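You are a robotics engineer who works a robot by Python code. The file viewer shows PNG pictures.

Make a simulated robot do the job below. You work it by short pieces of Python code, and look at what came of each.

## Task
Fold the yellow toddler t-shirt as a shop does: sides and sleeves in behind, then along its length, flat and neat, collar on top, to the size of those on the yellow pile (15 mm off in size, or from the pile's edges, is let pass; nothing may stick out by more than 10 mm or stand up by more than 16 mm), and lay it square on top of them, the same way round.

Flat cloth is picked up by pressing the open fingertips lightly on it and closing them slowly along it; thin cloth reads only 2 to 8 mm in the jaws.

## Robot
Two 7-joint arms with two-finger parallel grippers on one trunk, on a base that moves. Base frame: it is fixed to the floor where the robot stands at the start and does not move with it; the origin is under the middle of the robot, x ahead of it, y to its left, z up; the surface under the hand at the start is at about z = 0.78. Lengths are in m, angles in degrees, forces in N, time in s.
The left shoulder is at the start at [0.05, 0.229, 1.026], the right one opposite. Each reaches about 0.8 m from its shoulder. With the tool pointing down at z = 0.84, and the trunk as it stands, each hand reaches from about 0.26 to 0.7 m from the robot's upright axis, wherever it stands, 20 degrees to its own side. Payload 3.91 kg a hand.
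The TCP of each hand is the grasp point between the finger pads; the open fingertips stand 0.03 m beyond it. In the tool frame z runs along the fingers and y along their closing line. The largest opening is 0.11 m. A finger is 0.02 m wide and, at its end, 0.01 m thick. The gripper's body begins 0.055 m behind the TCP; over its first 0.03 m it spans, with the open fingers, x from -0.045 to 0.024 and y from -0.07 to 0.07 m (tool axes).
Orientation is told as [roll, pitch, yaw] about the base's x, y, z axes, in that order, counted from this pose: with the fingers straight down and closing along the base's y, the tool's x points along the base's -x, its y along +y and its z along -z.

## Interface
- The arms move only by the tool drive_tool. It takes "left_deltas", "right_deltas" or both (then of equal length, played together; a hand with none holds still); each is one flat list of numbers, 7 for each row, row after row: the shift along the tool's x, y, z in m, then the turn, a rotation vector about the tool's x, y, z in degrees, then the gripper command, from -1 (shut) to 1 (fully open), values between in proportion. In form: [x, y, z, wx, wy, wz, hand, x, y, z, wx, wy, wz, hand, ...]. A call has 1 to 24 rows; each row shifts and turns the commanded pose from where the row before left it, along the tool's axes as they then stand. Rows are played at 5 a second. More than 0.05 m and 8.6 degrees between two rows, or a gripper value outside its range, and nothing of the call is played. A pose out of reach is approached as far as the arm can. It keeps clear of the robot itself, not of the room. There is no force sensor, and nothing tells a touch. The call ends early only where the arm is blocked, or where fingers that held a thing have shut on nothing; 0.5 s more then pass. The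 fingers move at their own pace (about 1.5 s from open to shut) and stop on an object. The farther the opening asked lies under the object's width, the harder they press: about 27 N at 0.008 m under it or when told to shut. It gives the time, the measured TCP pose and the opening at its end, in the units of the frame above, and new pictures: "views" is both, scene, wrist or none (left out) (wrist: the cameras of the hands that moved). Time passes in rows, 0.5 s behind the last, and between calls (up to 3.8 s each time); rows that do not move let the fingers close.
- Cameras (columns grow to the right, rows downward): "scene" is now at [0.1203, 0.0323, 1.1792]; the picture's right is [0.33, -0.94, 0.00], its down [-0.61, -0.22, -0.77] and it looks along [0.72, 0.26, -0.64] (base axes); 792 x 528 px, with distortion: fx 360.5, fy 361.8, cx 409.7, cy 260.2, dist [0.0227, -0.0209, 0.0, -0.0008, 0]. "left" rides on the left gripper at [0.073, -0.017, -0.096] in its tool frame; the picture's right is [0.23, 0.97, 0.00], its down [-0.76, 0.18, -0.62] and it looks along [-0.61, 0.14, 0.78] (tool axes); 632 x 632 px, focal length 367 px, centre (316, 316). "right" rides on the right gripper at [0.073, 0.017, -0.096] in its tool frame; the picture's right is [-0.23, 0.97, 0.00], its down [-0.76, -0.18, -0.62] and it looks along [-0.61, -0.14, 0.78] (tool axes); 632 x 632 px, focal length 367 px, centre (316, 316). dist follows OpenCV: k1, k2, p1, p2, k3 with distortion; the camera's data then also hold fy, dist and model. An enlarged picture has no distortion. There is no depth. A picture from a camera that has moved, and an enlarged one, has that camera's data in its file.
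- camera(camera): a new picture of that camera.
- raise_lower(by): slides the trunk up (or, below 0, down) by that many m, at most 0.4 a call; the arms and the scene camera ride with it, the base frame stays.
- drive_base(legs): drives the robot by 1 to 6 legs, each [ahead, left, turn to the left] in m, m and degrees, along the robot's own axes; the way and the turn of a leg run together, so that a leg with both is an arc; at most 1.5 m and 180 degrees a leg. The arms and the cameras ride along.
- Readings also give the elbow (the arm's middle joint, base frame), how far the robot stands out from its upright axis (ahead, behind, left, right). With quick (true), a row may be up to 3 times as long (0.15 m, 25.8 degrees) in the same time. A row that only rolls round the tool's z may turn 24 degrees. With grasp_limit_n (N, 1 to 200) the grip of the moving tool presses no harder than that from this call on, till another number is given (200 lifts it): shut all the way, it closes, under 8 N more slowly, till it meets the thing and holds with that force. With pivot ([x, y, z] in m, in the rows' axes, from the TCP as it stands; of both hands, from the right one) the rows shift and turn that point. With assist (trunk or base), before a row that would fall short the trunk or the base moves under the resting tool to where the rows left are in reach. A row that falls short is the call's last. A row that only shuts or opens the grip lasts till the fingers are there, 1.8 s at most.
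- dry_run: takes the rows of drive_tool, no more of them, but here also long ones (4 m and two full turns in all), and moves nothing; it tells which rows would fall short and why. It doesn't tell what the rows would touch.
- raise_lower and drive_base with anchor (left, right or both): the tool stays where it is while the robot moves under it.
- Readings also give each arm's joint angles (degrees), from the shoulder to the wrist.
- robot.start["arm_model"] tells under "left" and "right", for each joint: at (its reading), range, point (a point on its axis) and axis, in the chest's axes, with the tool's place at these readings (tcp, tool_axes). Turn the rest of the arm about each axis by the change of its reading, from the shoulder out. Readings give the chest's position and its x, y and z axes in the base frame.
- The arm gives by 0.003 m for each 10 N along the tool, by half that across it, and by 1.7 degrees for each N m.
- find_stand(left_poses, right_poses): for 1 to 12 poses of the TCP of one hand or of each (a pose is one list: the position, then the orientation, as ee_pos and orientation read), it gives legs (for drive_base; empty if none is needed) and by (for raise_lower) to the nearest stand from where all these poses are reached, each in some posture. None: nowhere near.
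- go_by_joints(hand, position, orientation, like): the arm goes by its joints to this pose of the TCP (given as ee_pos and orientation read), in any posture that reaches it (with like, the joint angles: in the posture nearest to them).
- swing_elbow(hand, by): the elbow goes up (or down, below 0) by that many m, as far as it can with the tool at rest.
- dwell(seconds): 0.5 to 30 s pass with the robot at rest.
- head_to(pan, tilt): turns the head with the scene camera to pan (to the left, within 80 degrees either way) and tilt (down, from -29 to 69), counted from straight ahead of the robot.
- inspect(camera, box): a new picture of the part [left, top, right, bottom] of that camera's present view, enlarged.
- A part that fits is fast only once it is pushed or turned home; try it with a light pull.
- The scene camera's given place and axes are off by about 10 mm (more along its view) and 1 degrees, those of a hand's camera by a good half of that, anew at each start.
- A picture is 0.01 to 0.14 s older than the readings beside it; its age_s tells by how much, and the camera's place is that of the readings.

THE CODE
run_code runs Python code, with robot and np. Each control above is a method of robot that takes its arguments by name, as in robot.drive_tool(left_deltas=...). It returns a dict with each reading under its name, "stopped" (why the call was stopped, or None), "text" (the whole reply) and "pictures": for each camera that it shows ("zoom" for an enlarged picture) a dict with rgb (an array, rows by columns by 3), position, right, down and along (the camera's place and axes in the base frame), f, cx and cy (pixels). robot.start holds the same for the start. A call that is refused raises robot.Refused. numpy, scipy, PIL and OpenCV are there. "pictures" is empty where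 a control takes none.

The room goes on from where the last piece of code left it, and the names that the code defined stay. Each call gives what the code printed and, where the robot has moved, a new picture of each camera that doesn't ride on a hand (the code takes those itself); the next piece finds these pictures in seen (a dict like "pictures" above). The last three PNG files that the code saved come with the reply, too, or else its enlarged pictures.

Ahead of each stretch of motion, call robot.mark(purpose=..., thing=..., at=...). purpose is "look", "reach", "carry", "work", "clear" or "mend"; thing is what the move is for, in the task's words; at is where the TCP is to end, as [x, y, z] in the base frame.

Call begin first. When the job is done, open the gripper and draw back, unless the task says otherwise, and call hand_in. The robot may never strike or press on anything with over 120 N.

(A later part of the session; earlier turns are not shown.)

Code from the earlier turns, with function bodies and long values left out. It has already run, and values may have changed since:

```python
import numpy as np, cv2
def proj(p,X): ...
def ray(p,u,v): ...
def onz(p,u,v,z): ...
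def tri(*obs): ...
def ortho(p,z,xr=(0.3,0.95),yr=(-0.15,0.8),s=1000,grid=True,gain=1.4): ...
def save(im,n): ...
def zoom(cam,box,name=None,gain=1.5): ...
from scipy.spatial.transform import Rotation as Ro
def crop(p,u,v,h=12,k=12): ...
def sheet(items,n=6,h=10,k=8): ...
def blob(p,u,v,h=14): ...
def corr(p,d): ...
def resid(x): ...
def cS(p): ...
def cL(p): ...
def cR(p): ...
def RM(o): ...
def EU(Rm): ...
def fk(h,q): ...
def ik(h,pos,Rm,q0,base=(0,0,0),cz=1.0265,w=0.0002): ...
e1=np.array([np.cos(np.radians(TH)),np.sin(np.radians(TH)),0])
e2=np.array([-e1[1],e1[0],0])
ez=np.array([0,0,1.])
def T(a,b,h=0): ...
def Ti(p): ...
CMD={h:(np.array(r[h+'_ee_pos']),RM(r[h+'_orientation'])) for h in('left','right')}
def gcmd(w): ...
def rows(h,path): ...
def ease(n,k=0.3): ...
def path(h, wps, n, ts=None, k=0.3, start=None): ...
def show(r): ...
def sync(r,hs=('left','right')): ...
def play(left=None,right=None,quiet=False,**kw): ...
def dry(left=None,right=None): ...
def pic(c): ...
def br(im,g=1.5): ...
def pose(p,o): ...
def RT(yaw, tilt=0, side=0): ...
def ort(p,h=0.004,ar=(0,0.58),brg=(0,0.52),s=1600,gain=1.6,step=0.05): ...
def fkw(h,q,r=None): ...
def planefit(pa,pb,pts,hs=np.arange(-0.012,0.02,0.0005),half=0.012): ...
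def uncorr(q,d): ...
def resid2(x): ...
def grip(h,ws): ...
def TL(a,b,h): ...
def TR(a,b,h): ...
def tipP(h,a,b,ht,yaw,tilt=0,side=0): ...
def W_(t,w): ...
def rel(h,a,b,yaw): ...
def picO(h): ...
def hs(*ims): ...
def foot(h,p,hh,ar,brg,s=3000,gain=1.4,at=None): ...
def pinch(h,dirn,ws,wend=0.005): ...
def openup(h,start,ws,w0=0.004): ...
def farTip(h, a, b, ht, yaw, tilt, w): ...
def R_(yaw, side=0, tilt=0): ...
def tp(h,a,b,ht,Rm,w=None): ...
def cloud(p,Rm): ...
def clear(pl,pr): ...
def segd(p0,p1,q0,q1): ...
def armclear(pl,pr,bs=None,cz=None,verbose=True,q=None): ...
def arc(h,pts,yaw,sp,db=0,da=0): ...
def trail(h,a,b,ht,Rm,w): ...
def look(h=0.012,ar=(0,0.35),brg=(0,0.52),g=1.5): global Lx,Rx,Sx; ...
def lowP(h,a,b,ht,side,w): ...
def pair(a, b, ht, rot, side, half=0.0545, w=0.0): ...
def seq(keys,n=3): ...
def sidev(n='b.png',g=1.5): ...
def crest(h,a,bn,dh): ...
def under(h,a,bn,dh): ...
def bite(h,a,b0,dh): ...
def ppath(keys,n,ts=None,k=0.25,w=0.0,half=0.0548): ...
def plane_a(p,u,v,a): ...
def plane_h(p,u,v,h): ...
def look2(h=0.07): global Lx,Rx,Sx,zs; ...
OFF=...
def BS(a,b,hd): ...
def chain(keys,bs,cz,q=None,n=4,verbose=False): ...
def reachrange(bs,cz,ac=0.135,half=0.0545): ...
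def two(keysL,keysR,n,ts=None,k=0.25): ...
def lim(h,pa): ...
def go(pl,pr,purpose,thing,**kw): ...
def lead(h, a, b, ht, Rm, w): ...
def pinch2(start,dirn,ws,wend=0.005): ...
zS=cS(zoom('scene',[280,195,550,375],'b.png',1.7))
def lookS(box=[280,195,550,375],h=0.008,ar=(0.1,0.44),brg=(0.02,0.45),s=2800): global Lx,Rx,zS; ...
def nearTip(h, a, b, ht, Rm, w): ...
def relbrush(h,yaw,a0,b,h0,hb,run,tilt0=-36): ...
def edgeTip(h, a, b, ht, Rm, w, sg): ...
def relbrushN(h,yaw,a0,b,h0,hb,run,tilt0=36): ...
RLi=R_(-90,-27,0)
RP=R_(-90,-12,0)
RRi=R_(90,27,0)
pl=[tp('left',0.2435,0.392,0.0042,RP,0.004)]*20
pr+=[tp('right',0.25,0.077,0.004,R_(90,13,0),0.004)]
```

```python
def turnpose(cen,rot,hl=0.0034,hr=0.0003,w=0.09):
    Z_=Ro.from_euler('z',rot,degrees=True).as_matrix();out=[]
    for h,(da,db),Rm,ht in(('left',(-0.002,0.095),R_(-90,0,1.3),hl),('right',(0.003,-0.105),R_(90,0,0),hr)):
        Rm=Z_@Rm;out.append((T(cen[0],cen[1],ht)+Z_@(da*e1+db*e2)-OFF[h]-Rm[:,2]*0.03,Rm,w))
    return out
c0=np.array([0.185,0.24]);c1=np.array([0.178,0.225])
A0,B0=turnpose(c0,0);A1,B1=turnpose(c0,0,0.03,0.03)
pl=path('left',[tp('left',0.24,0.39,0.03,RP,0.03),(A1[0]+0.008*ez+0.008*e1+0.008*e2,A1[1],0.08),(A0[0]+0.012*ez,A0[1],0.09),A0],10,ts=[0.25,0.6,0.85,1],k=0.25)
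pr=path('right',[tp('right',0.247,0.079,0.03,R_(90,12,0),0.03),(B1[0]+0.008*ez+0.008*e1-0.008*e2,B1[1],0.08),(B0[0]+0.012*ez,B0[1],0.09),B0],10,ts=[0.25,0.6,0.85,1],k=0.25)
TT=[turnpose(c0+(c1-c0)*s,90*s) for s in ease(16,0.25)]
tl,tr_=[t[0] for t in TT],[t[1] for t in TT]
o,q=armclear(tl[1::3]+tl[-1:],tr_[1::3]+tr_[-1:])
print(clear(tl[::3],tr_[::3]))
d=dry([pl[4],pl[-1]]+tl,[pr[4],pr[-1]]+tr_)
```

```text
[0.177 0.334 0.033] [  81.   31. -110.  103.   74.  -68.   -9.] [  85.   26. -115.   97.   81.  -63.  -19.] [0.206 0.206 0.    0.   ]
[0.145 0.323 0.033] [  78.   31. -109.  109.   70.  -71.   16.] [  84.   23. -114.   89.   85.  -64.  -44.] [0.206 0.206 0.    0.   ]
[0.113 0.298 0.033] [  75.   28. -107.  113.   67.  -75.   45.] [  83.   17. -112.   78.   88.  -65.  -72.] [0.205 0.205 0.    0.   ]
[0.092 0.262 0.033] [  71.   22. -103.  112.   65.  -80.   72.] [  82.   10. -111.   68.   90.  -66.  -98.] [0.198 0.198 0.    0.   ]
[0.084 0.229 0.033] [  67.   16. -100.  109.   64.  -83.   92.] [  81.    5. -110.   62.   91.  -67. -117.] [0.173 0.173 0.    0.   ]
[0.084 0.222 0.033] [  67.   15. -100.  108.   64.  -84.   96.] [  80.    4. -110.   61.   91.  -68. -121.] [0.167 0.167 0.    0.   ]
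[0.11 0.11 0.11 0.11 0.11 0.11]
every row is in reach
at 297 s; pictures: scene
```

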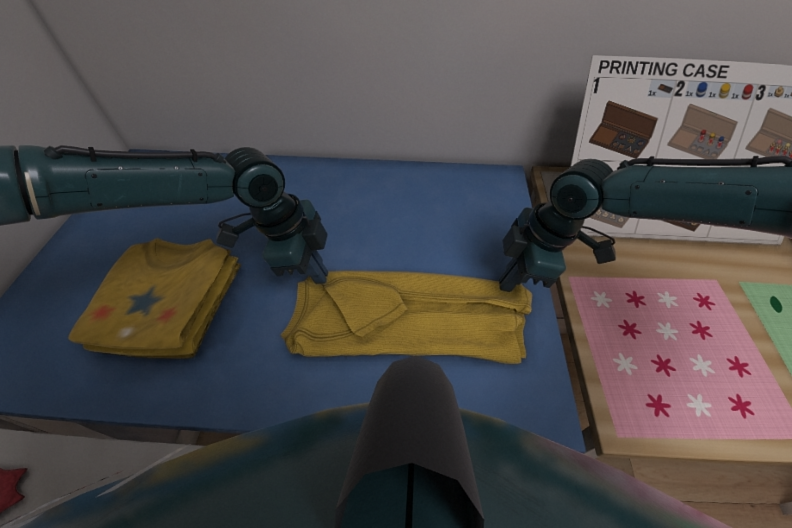

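```python
r=go(pl,pr,'reach','yellow t-shirt: set both hands on the strip')
ez_=[r[h+'_ee_pos'][2]-CMD[h][0][2] for h in('left','right')];print(ez_)
if min(ez_)>0.0007 and max(ez_)<0.004:
    if go(tl,tr_,'work','yellow t-shirt: turn the strip, collar toward me'): look(h=0.008,ar=(-0.04,0.42),brg=(0.02,0.46))
else: look(h=0.008,ar=(-0.04,0.42),brg=(0.02,0.46))
```

```text
every row is in reach
left [0.5718 0.2379 0.8171] tab [0.1832 0.3341 0.0351] [1.5, -0.3, -84.8] w 0.0899 err mm [-0.1 -0.8  1.7] [82.7, 30.5, -112.3, 102.4, 75.9, -65.6, -13.8] elb [0.457, 0.489, 1.1309]
right [0.5975 0.0355 0.8142] tab [0.1897 0.1302 0.0322] [-0.2, 0.2, 95.4] w 0.0899 err mm [0.1 1.2 1.9] [85.8, 25.5, -116.4, 98.5, 81.1, -62.9, -13.9] elb [0.538, -0.2242, 1.144]
t 298.9 stopped None base [0.169, 0.0893, 5.4] chest [0.1699, 0.0891, 1.1741] [0.48, 0.3, 0.44, 0.41]
wall 21.3
[np.float64(0.0017077217203190775), np.float64(0.0019000000000000128)]
every row is in reach
left [0.4837 0.1164 0.8171] tab [0.084  0.2215 0.0351] [1.2, -0.1, 5.1] w 0.0899 err mm [ 0.1 -0.7  1.7] [70.1, 14.4, -102.3, 107.9, 66.2, -81.6, 97.3] elb [0.4768, 0.4071, 1.065]
right [0.6839 0.1364 0.8141] tab [0.2852 0.2225 0.0321] [0.1, 0.2, -174.9] w 0.0899 err mm [0.7 0.6 1.8] [81.4, 3.5, -110.7, 61.5, 92.3, -67.3, -120.4] elb [0.5471, -0.105, 1.1189]
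t 302.5 stopped None base [0.169, 0.0893, 5.4] chest [0.17, 0.0892, 1.1728] [0.61, 0.3, 0.34, 0.3]
wall 64.3
at 302 s; pictures: scene, a.png, c.png
```

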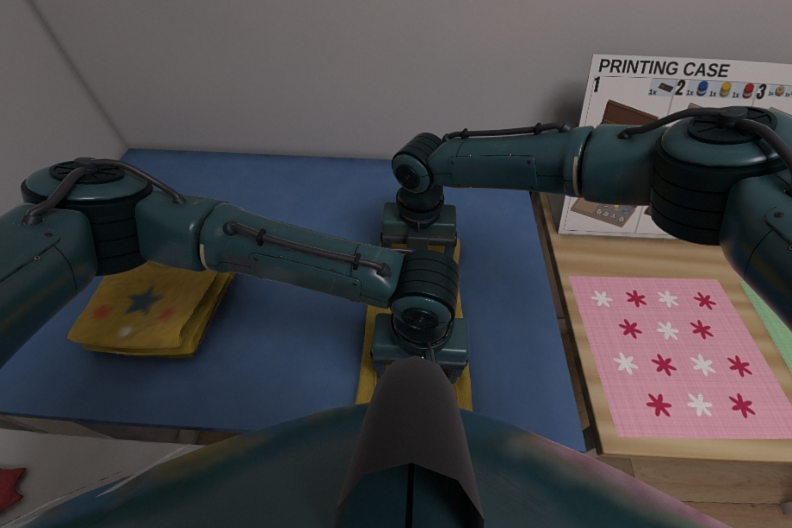

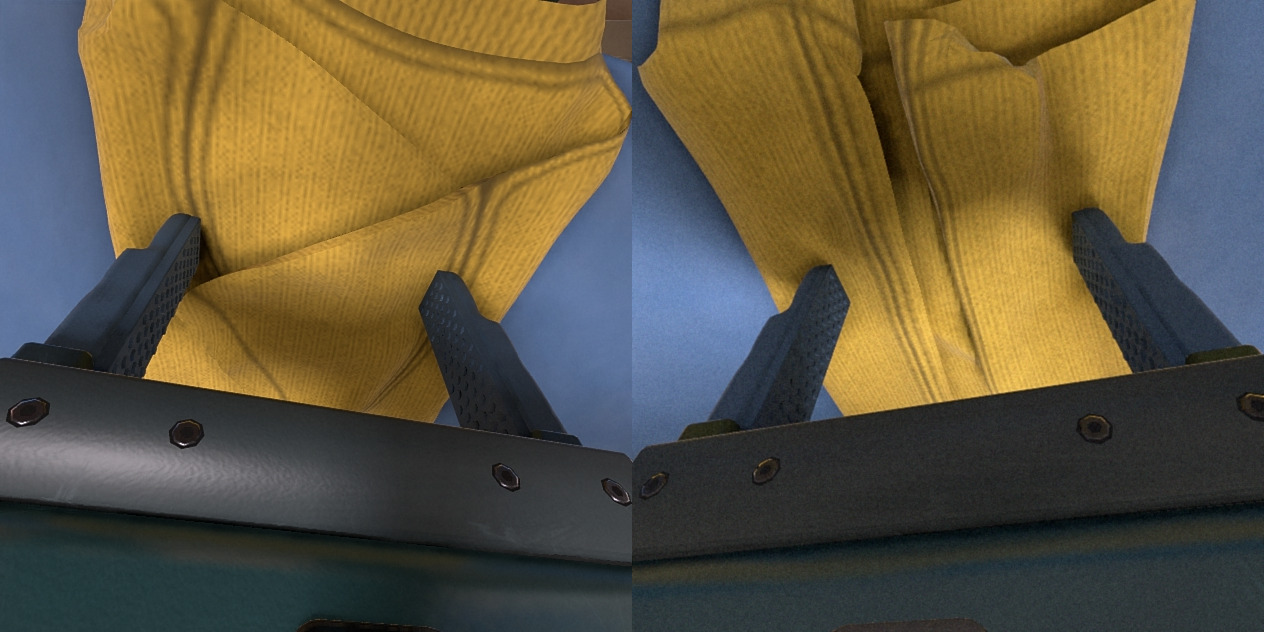

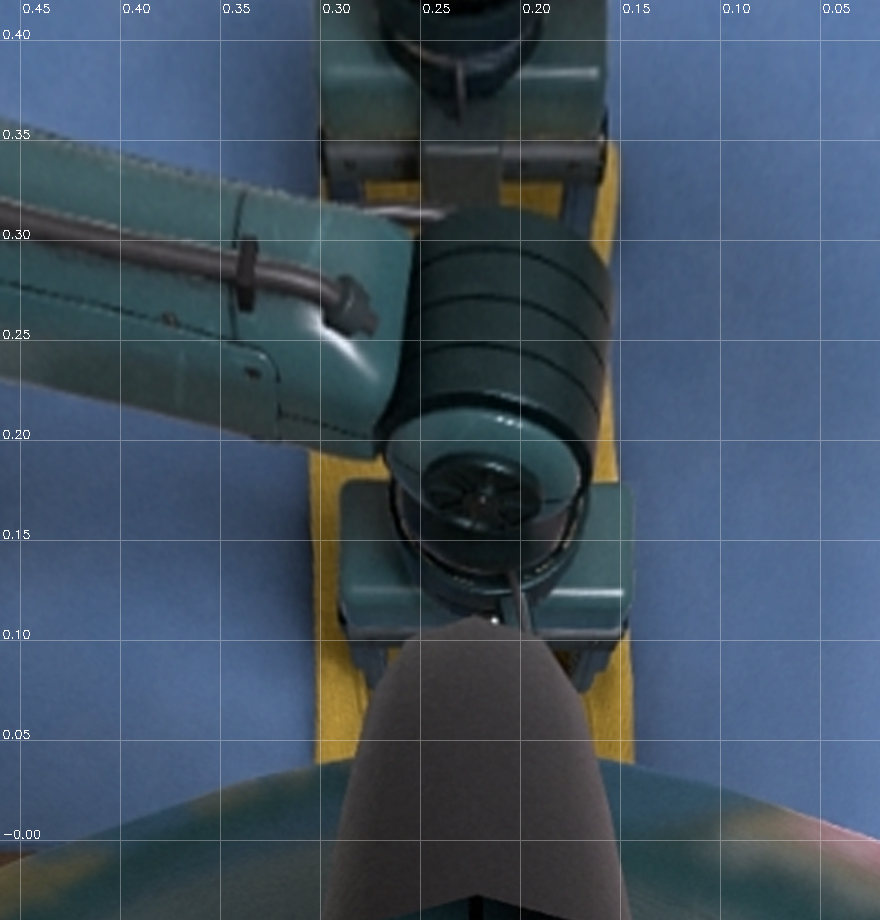

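```python
pl=path('left',[tp('left',0.09,0.228,0.03,R_(-3,0,0),0.08),tp('left',0.105,0.235,0.055,R_(-8,0,0),0.07)],4,k=0.4)
pr=path('right',[tp('right',0.285,0.225,0.028,R_(177,0,0),0.08),tp('right',0.295,0.218,0.055,R_(172,0,0),0.07)],4,k=0.4)
if go(pl,pr,'reach','yellow t-shirt: hem corners'):
    Lx,Rx=picO('left'),picO('right');Lcol,Rhem=Lx,Rx
    save(br(np.hstack([Lx['rgb'],Rx['rgb']]),1.3),'a.png')
    save(hs(ort(Lx,0.008,ar=(-0.04,0.2),brg=(0.11,0.34),s=2800,step=0.02,gain=1.4),ort(Rx,0.008,ar=(0.18,0.42),brg=(0.11,0.34),s=2800,step=0.02,gain=1.4)),'b.png')
```

```text
every row is in reach
left [0.5049 0.131  0.8675] tab [0.1065 0.234  0.0855] [-0.1, -0.2, -2.4] w 0.07 err mm [ 0.6 -0.8  0.5] [75.7, 18.4, -98.0, 111.0, 72.6, -83.3, 86.7] elb [0.4801, 0.428, 1.0971]
right [0.6959 0.1279 0.8675] tab [0.2964 0.213  0.0855] [0.1, -0.2, 177.4] w 0.07 err mm [-0.2  0.9  0.5] [87.1, 5.9, -109.2, 64.4, 96.1, -71.4, -113.9] elb [0.552, -0.117, 1.152]
t 303.8 stopped None base [0.169, 0.0893, 5.4] chest [0.1706, 0.0891, 1.1743] [0.62, 0.3, 0.36, 0.31]
wall 11.6
at 304 s; pictures: scene, a.png, b.png
```

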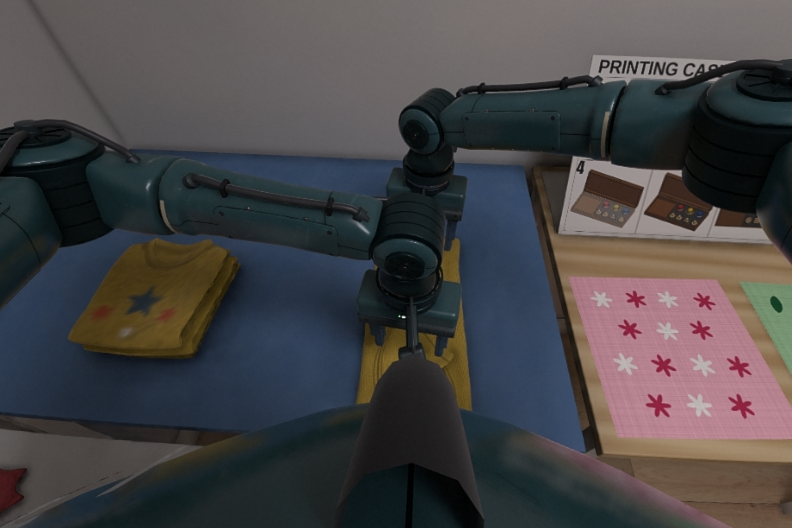

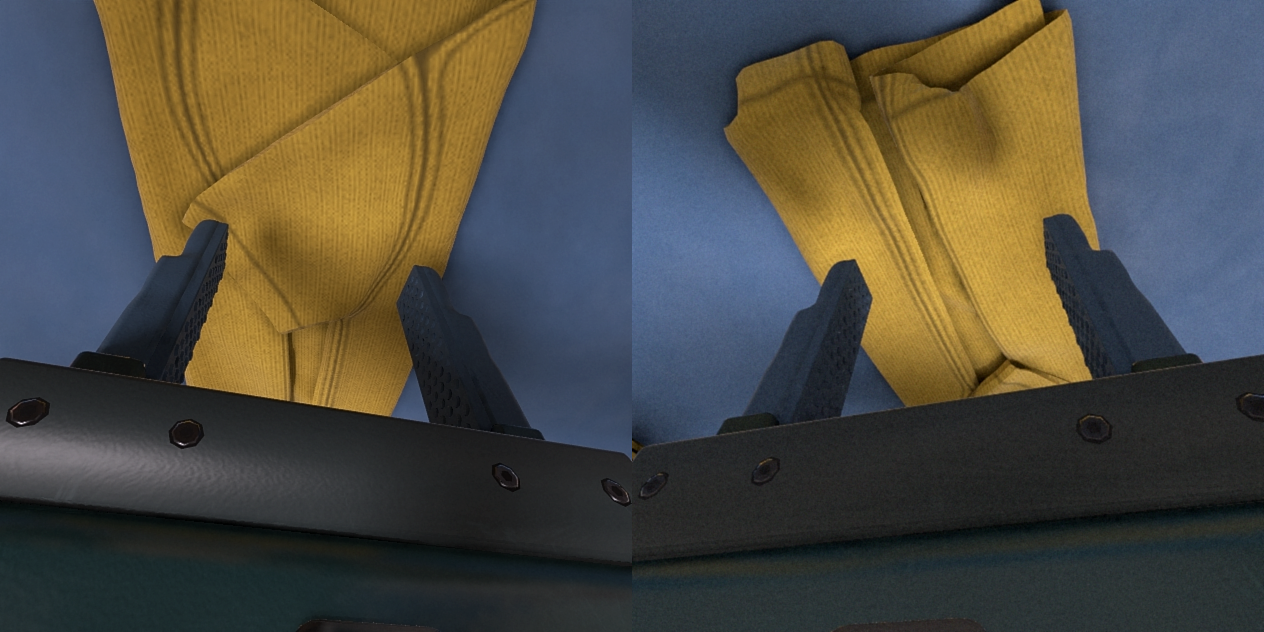

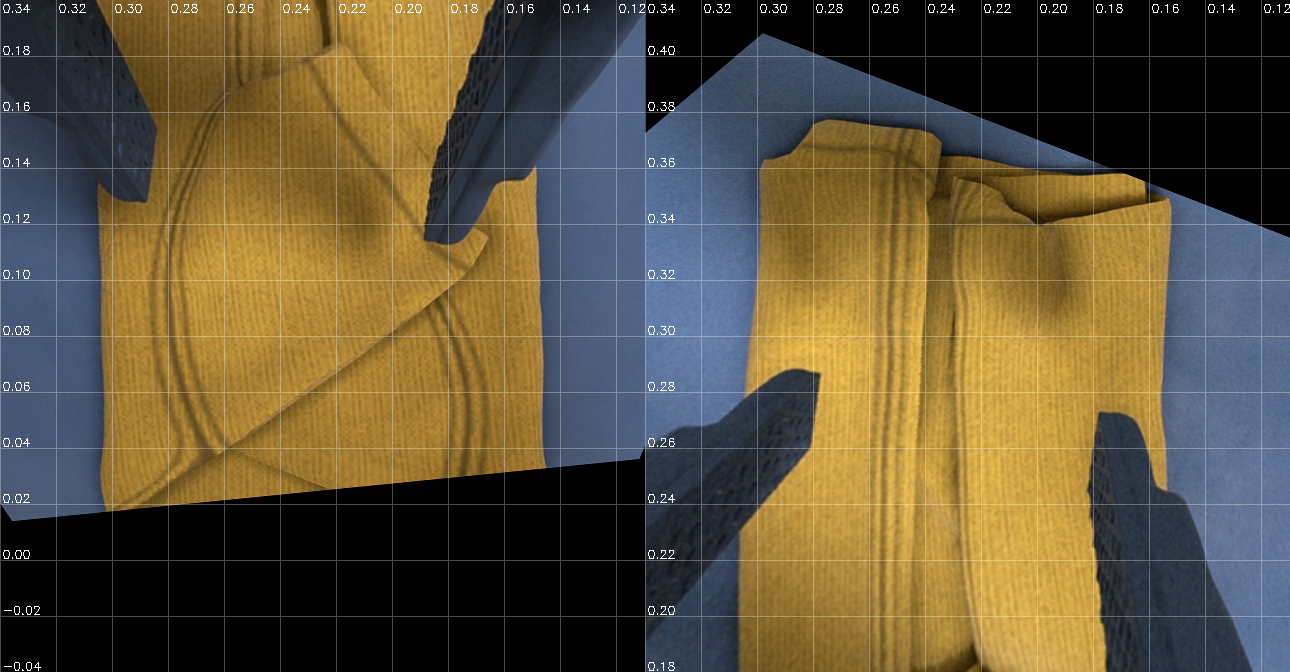

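```python
def PL(a,b,ht,tilt,w=None): return tp('left',a,b,ht,R_(-90,-4,tilt),w)
def PR(a,b,ht,tilt,w=None): return tp('right',a,b,ht,R_(90,4,tilt),w)
pl=path('left',[tp('left',0.20,0.295,0.062,R_(-48,-3,0),0.055),tp('left',0.31,0.295,0.05,R_(-82,-4,-1),0.045),PL(0.36,0.282,0.03,-3,0.042)],15,ts=[0.45,0.82,1],k=0.18)
pr=path('right',[tp('right',0.325,0.175,0.06,R_(132,3,0),0.055),tp('right',0.342,0.168,0.045,R_(98,4,-1),0.04),PR(0.347,0.171,0.03,-3,0.034)],15,ts=[0.45,0.82,1],k=0.18)
print(clear(pl,pr))
if go(pl,pr,'reach','yellow t-shirt: hem corners'):
    lookS(box=[310,200,530,420],ar=(0.03,0.42),brg=(0.11,0.34))
    save(hs(foot('left',Lx,0.007,(0.24,0.42),(0.14,0.34),s=3200),foot('right',Rx,0.007,(0.24,0.42),(0.12,0.32),s=3200)),'b.png')
```

```text
[0.1   0.099 0.097 0.097 0.096 0.094 0.089 0.081 0.072 0.063 0.056 0.049 0.04  0.036 0.035]
every row is in reach
left [0.7547 0.2041 0.8423] tab [0.3621 0.2833 0.0603] [-2.9, -4.0, -84.8] w 0.0427 err mm [-0.4 -0.8  0.4] [76.4, 2.7, -92.8, 36.8, 89.6, -77.3, -56.3] elb [0.499, 0.3451, 1.1002]
right [0.754  0.0843 0.8417] tab [0.3501 0.1641 0.0597] [2.9, -4.2, 95.3] w 0.0329 err mm [-0.   1.1 -0.2] [82.0, 5.5, -107.8, 44.8, 103.0, -70.9, -52.4] elb [0.5481, -0.1148, 1.125]
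t 307.4 stopped None base [0.169, 0.0893, 5.4] chest [0.1706, 0.0892, 1.1741] [0.65, 0.3, 0.3, 0.31]
wall 2.7
at 307 s; pictures: scene, a.png, c.png, b.png
```

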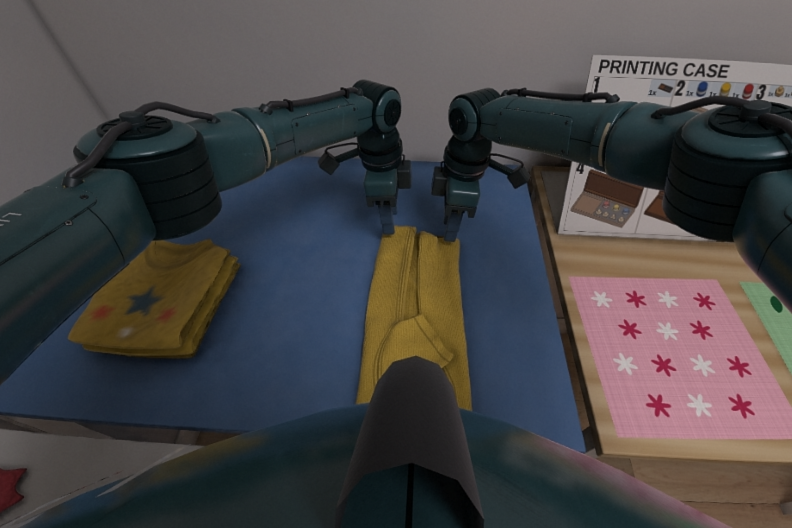

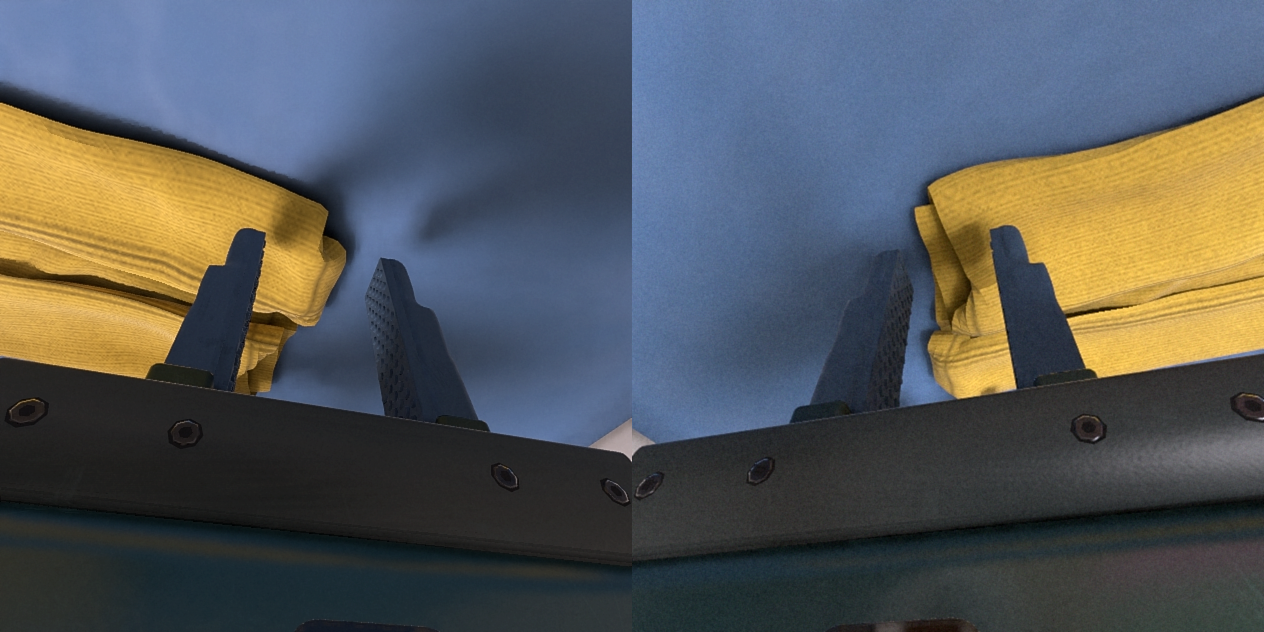

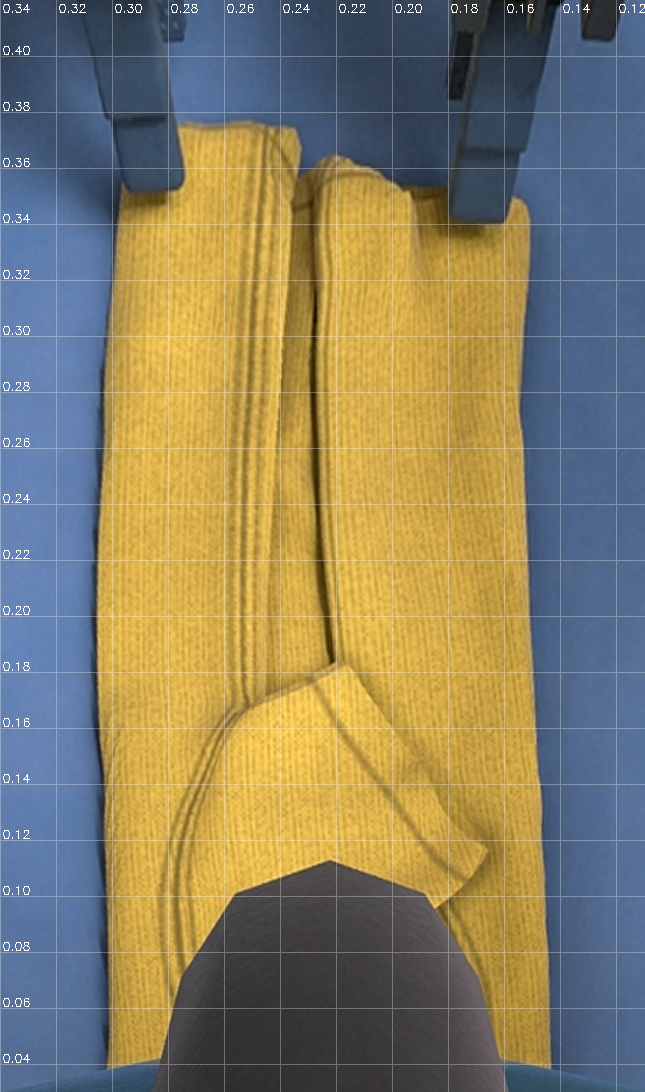

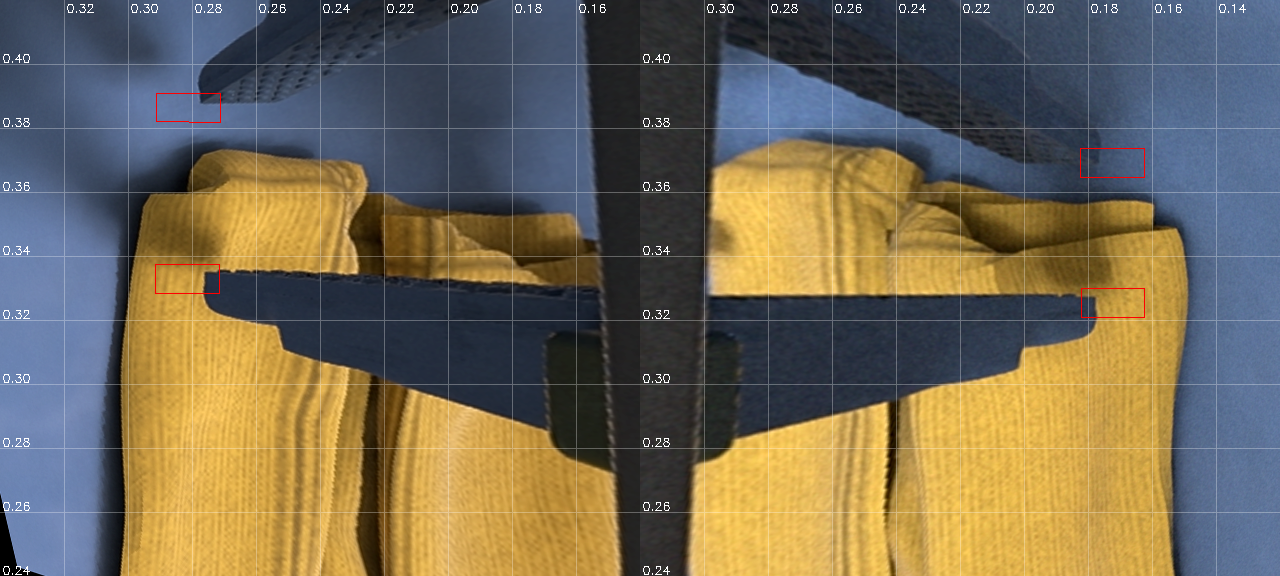

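```python
pl=path('left',[PL(0.356,0.281,0.014,-4,0.045),PL(0.356,0.281,0.0012,-4.5,0.045)],5,ts=[0.55,1],k=0.3)
pr=path('right',[PR(0.3435,0.172,0.014,-4,0.039),PR(0.343,0.172,-0.0009,-5,0.039)],5,ts=[0.55,1],k=0.3)
pl+=[pl[-1]];pr+=[pr[-1]]
pl+=pinch2(pl[-1],-e1,[0.040,0.035,0.030,0.025,0.020,0.016,0.012,0.008,0.004,0,0],0.007);pr+=pinch2(pr[-1],-e1,[0.035,0.031,0.027,0.023,0.019,0.015,0.012,0.008,0.004,0,0],0.007)
if go(pl,pr,'reach','yellow t-shirt: pinch the hem'):
    lookS(box=[310,200,530,420],ar=(0.03,0.42),brg=(0.11,0.34));sidev()
```

```text
every row is in reach
left [0.7338 0.1998 0.8153] tab [0.3409 0.281  0.0333] [-4.5, -4.4, -84.9] w 0.0042 err mm [ 0.7 -2.   2.3] [74.4, 4.7, -95.4, 41.6, 90.9, -75.0, -53.8] elb [0.4949, 0.3562, 1.0881]
right [0.7349 0.0838 0.8129] tab [0.331  0.1654 0.0309] [4.7, -4.1, 95.6] w 0.0077 err mm [-0.2  1.4  2. ] [78.9, 6.0, -107.5, 46.4, 101.4, -70.0, -51.5] elb [0.545, -0.1179, 1.1079]
t 312.0 stopped None base [0.169, 0.0893, 5.4] chest [0.1701, 0.0892, 1.1735] [0.64, 0.3, 0.3, 0.31]
wall 63.0
at 312 s; pictures: scene, a.png, c.png, b.png
```

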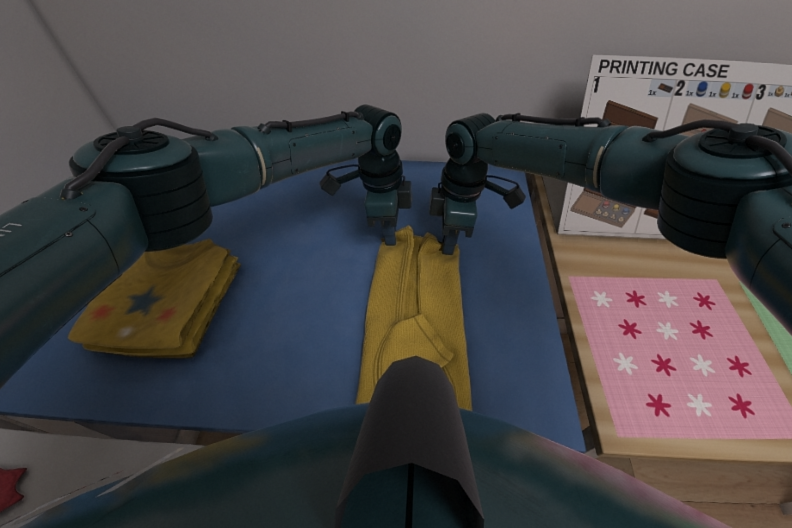

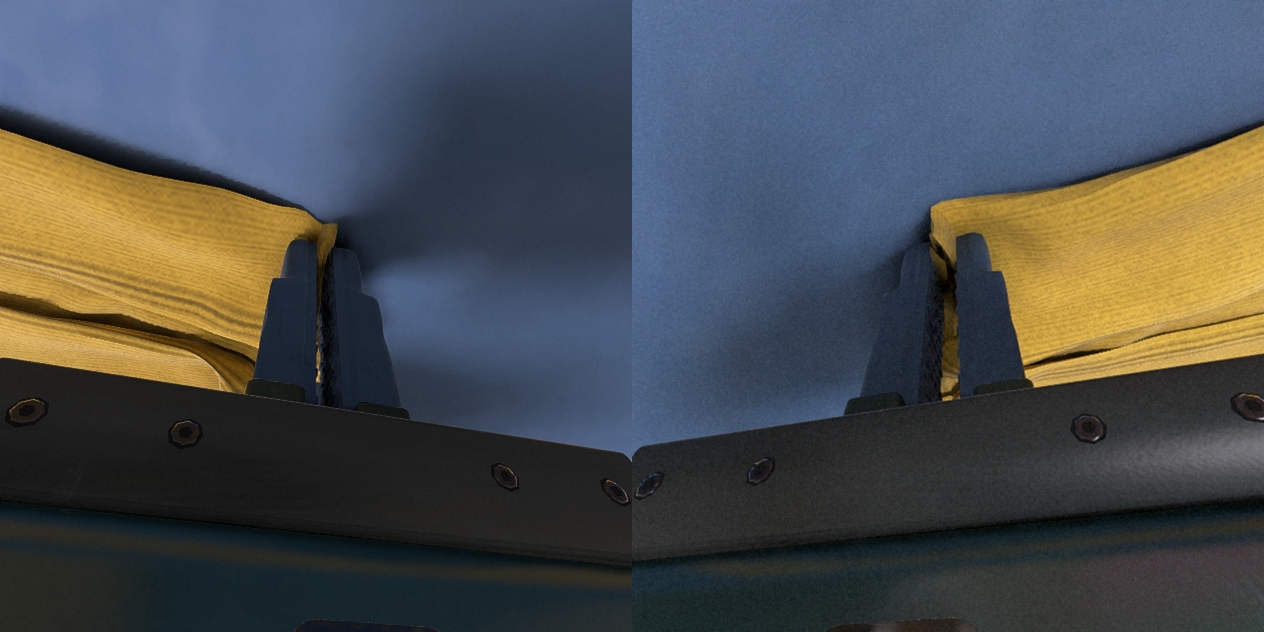

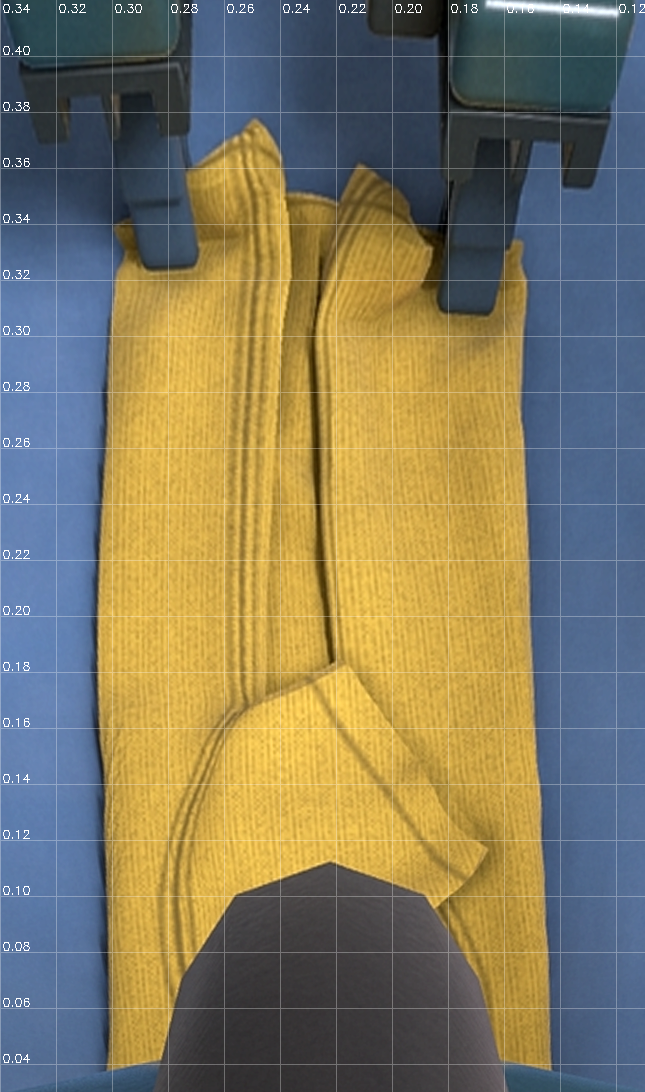

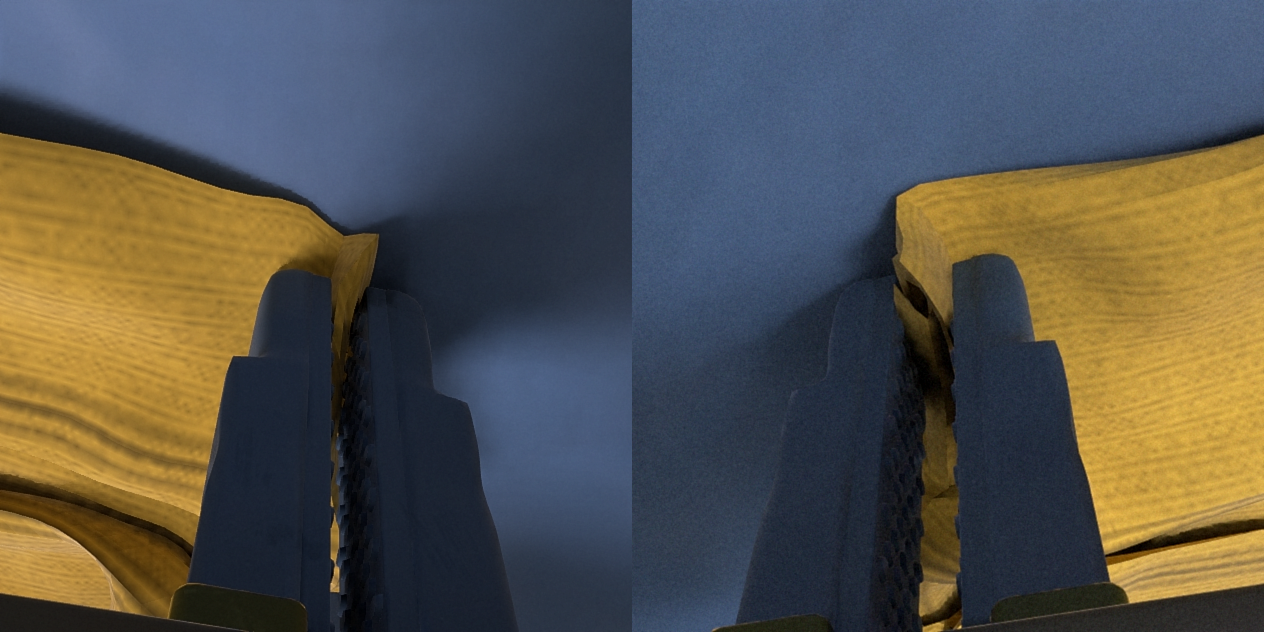

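```python
KL=[PL(0.315,0.281,0.055,-4),PL(0.255,0.281,0.118,0),PL(0.178,0.281,0.143,8)]
KR=[PR(0.307,0.172,0.052,-4),PR(0.25,0.172,0.111,0),PR(0.178,0.172,0.133,8)]
pl=path('left',KL,10,ts=[0.27,0.64,1],k=0.3);pr=path('right',KR,10,ts=[0.27,0.64,1],k=0.3)
if go(pl,pr,'work','yellow t-shirt: fold it along its length'):
    look(h=0.008,ar=(-0.04,0.42),brg=(0.02,0.46))
```

```text
every row is in reach
left [0.5689 0.1858 0.9546] tab [0.1754 0.2826 0.1726] [7.9, -4.2, -84.7] w 0.0042 err mm [ 0.6 -0.4 -0. ] [89.3, 30.1, -95.1, 113.9, 79.7, -80.4, -5.0] elb [0.4621, 0.4859, 1.168]
right [0.58   0.0687 0.9448] tab [0.1754 0.1649 0.1628] [-7.8, -4.2, 95.5] w 0.0077 err mm [0.  1.  0.2] [103.7, 26.8, -112.8, 113.8, 86.9, -65.3, -3.0] elb [0.531, -0.23, 1.2329]
t 314.5 stopped None base [0.169, 0.0893, 5.4] chest [0.1707, 0.0894, 1.1732] [0.46, 0.3, 0.42, 0.41]
wall 38.7
at 315 s; pictures: scene, a.png, c.png
```

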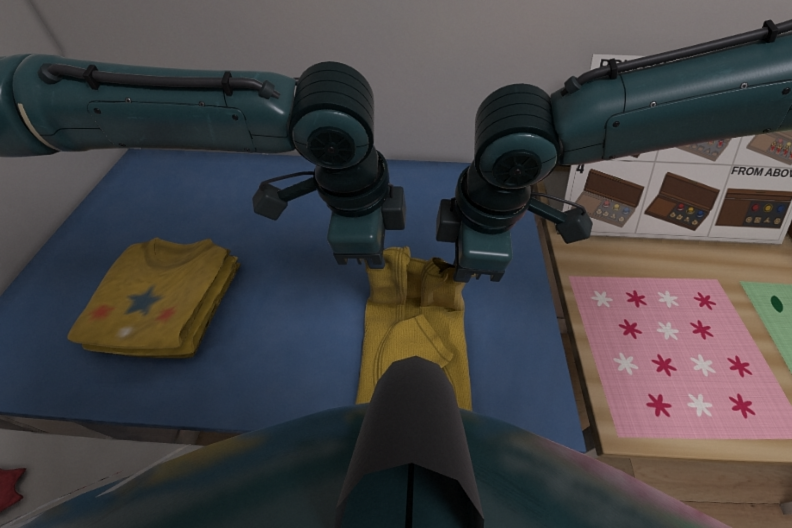

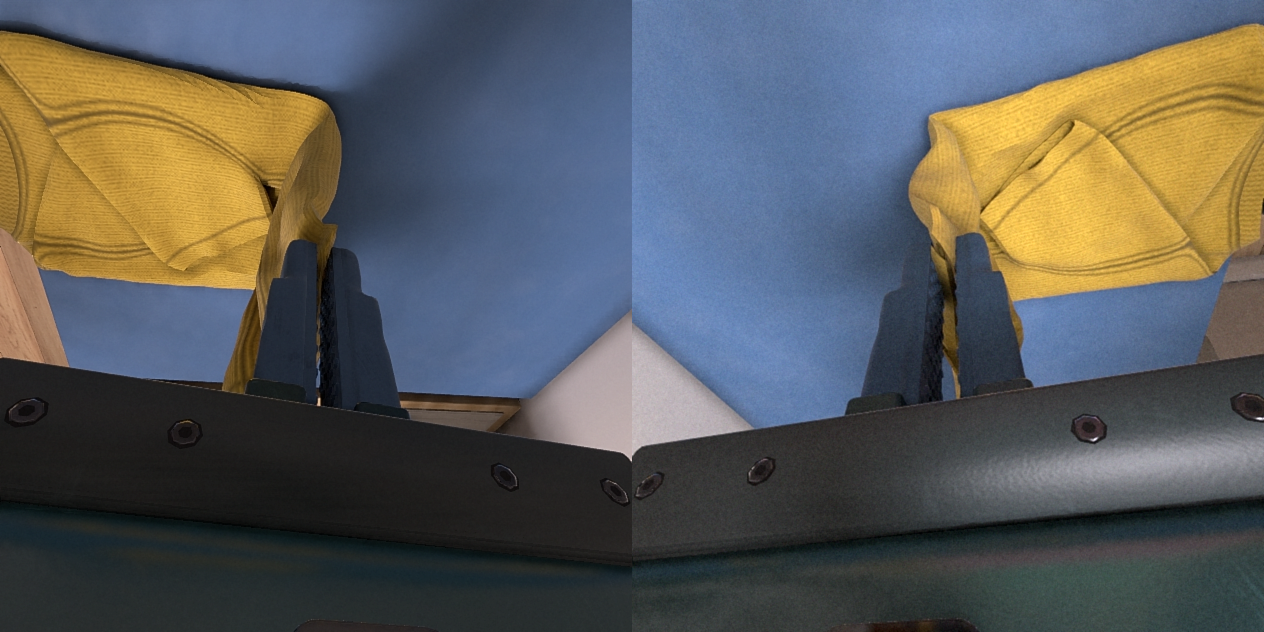

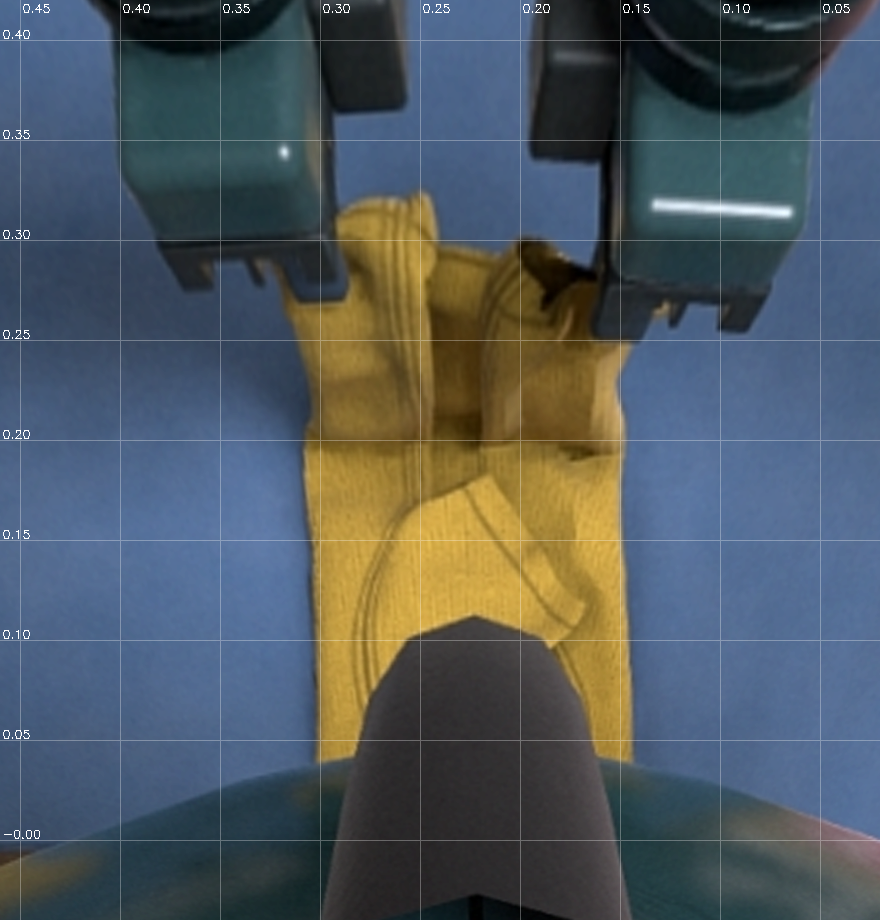

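```python
Lpre,Rpre=Lx,Rx
robot.mark(purpose='work',thing='yellow t-shirt: fold it along its length (step back for room)',at=[float(v) for v in CMD['left'][0]])
r=robot.drive_base(legs=[[-0.18,0,0]],anchor='both');show(r);sync(r)
print(Ti([r['robot x, y, heading'][0],r['robot x, y, heading'][1],0.782]))
look(h=0.006,ar=(-0.06,0.36),brg=(0.02,0.46))
save(hs(ort(Lpre,0.0,ar=(-0.04,0.26),brg=(0.08,0.36),s=1600,step=0.02,gain=1.4),ort(Lx,0.0,ar=(-0.04,0.26),brg=(0.08,0.36),s=1600,step=0.02,gain=1.4),ort(Rx,0.0,ar=(-0.04,0.26),brg=(0.08,0.36),s=1600,step=0.02,gain=1.4)),'b.png')
```

```text
left [0.5713 0.1853 0.9548] tab [0.1777 0.2818 0.1728] [8.0, -4.2, -84.4] w 0.0042 err mm [ 3.  -0.9  0.2] [87.6, 15.3, -92.0, 66.2, 85.2, -78.4, -38.1] elb [0.32, 0.396, 1.16]
right [0.5828 0.0694 0.9443] tab [0.1783 0.1654 0.1623] [-8.1, -4.1, 95.5] w 0.0077 err mm [ 2.8  1.7 -0.3] [94.8, 14.0, -107.0, 66.0, 97.0, -69.2, -38.6] elb [0.3749, -0.1779, 1.1932]
t 318.7 stopped None base [-0.0048, 0.0755, 5.6] chest [-0.0051, 0.0723, 1.1735] [0.63, 0.3, 0.36, 0.35]
[-0.4062  0.2267  0.    ]
at 319 s; pictures: scene, a.png, c.png, b.png
```

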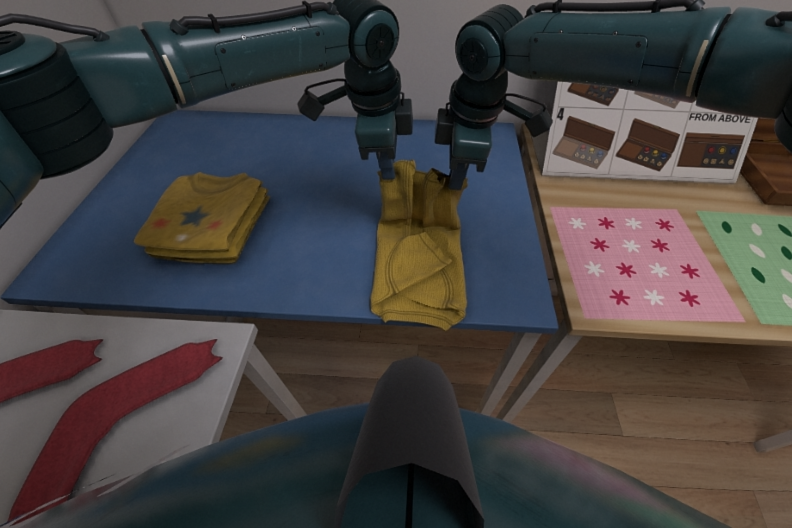

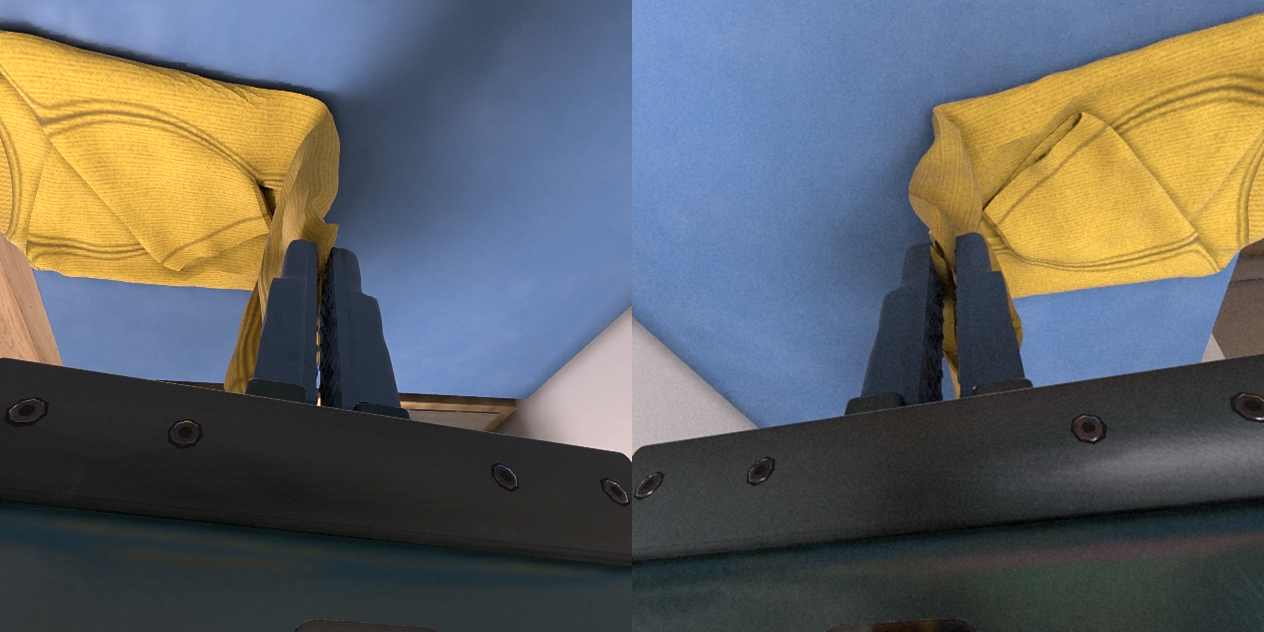

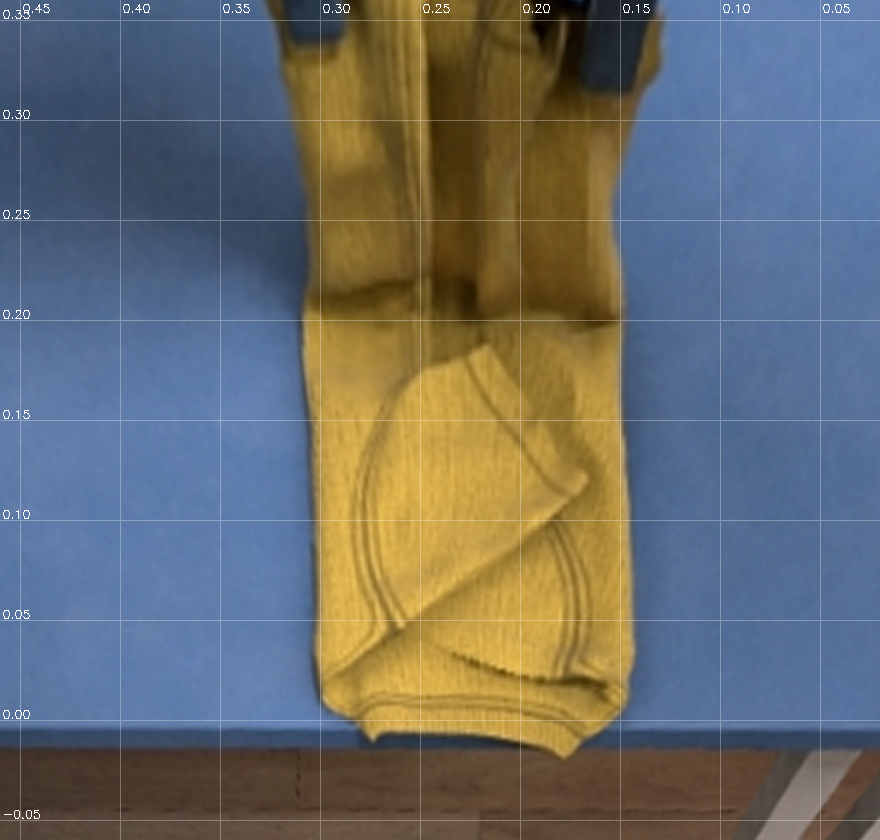

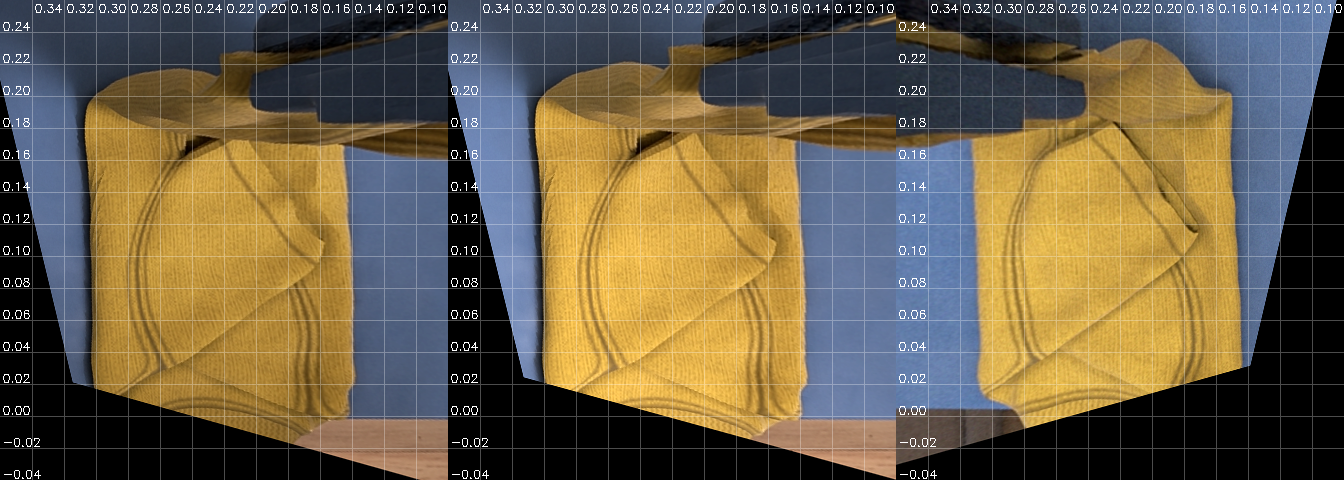

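```python
KL=[PL(0.16,0.281,0.16,12),PL(0.105,0.281,0.128,22),PL(0.058,0.281,0.07,33)]
KR=[PR(0.161,0.172,0.15,12),PR(0.11,0.172,0.121,22),PR(0.066,0.172,0.066,33)]
pl=path('left',KL,10,ts=[0.2,0.58,1],k=0.3);pr=path('right',KR,10,ts=[0.2,0.58,1],k=0.3)
def lookE(h=0.008,ar=(-0.07,0.23),brg=(0.11,0.34),box=[345,190,505,350]):
    global zS,Lx,Rx
    Lx,Rx=picO('left'),picO('right');save(br(np.hstack([Lx['rgb'],Rx['rgb']]),1.3),'a.png')
    zS=cS(zoom('scene',box))
    save(hs(ort(Lx,h,ar=ar,brg=brg,s=2200,step=0.02,gain=1.3),ort(zS,h,ar=ar,brg=brg,s=2200,step=0.02),ort(Rx,h,ar=ar,brg=brg,s=2200,step=0.02,gain=1.3)),'c.png')
if go(pl,pr,'work','yellow t-shirt: fold it along its length'): lookE()
```

```text
every row is in reach
left [0.4365 0.1736 0.877 ] tab [0.0424 0.2829 0.095 ] [32.9, -4.0, -84.9] w 0.0042 err mm [-0.3  0.2 -0.1] [80.3, 28.2, -106.4, 114.8, 38.5, -74.0, 10.4] elb [0.287, 0.4608, 1.1199]
right [0.456  0.0563 0.8732] tab [0.0508 0.1642 0.0912] [-32.9, -4.1, 95.4] w 0.0073 err mm [-0.3 -0.1  0.1] [93.3, 22.8, -121.4, 113.0, 43.0, -63.8, 20.8] elb [0.3678, -0.2271, 1.1799]
t 321.2 stopped None base [-0.0048, 0.0755, 5.6] chest [-0.0048, 0.0723, 1.173] [0.48, 0.3, 0.42, 0.4]
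wall 40.4
at 321 s; pictures: scene, a.png, c.png
```

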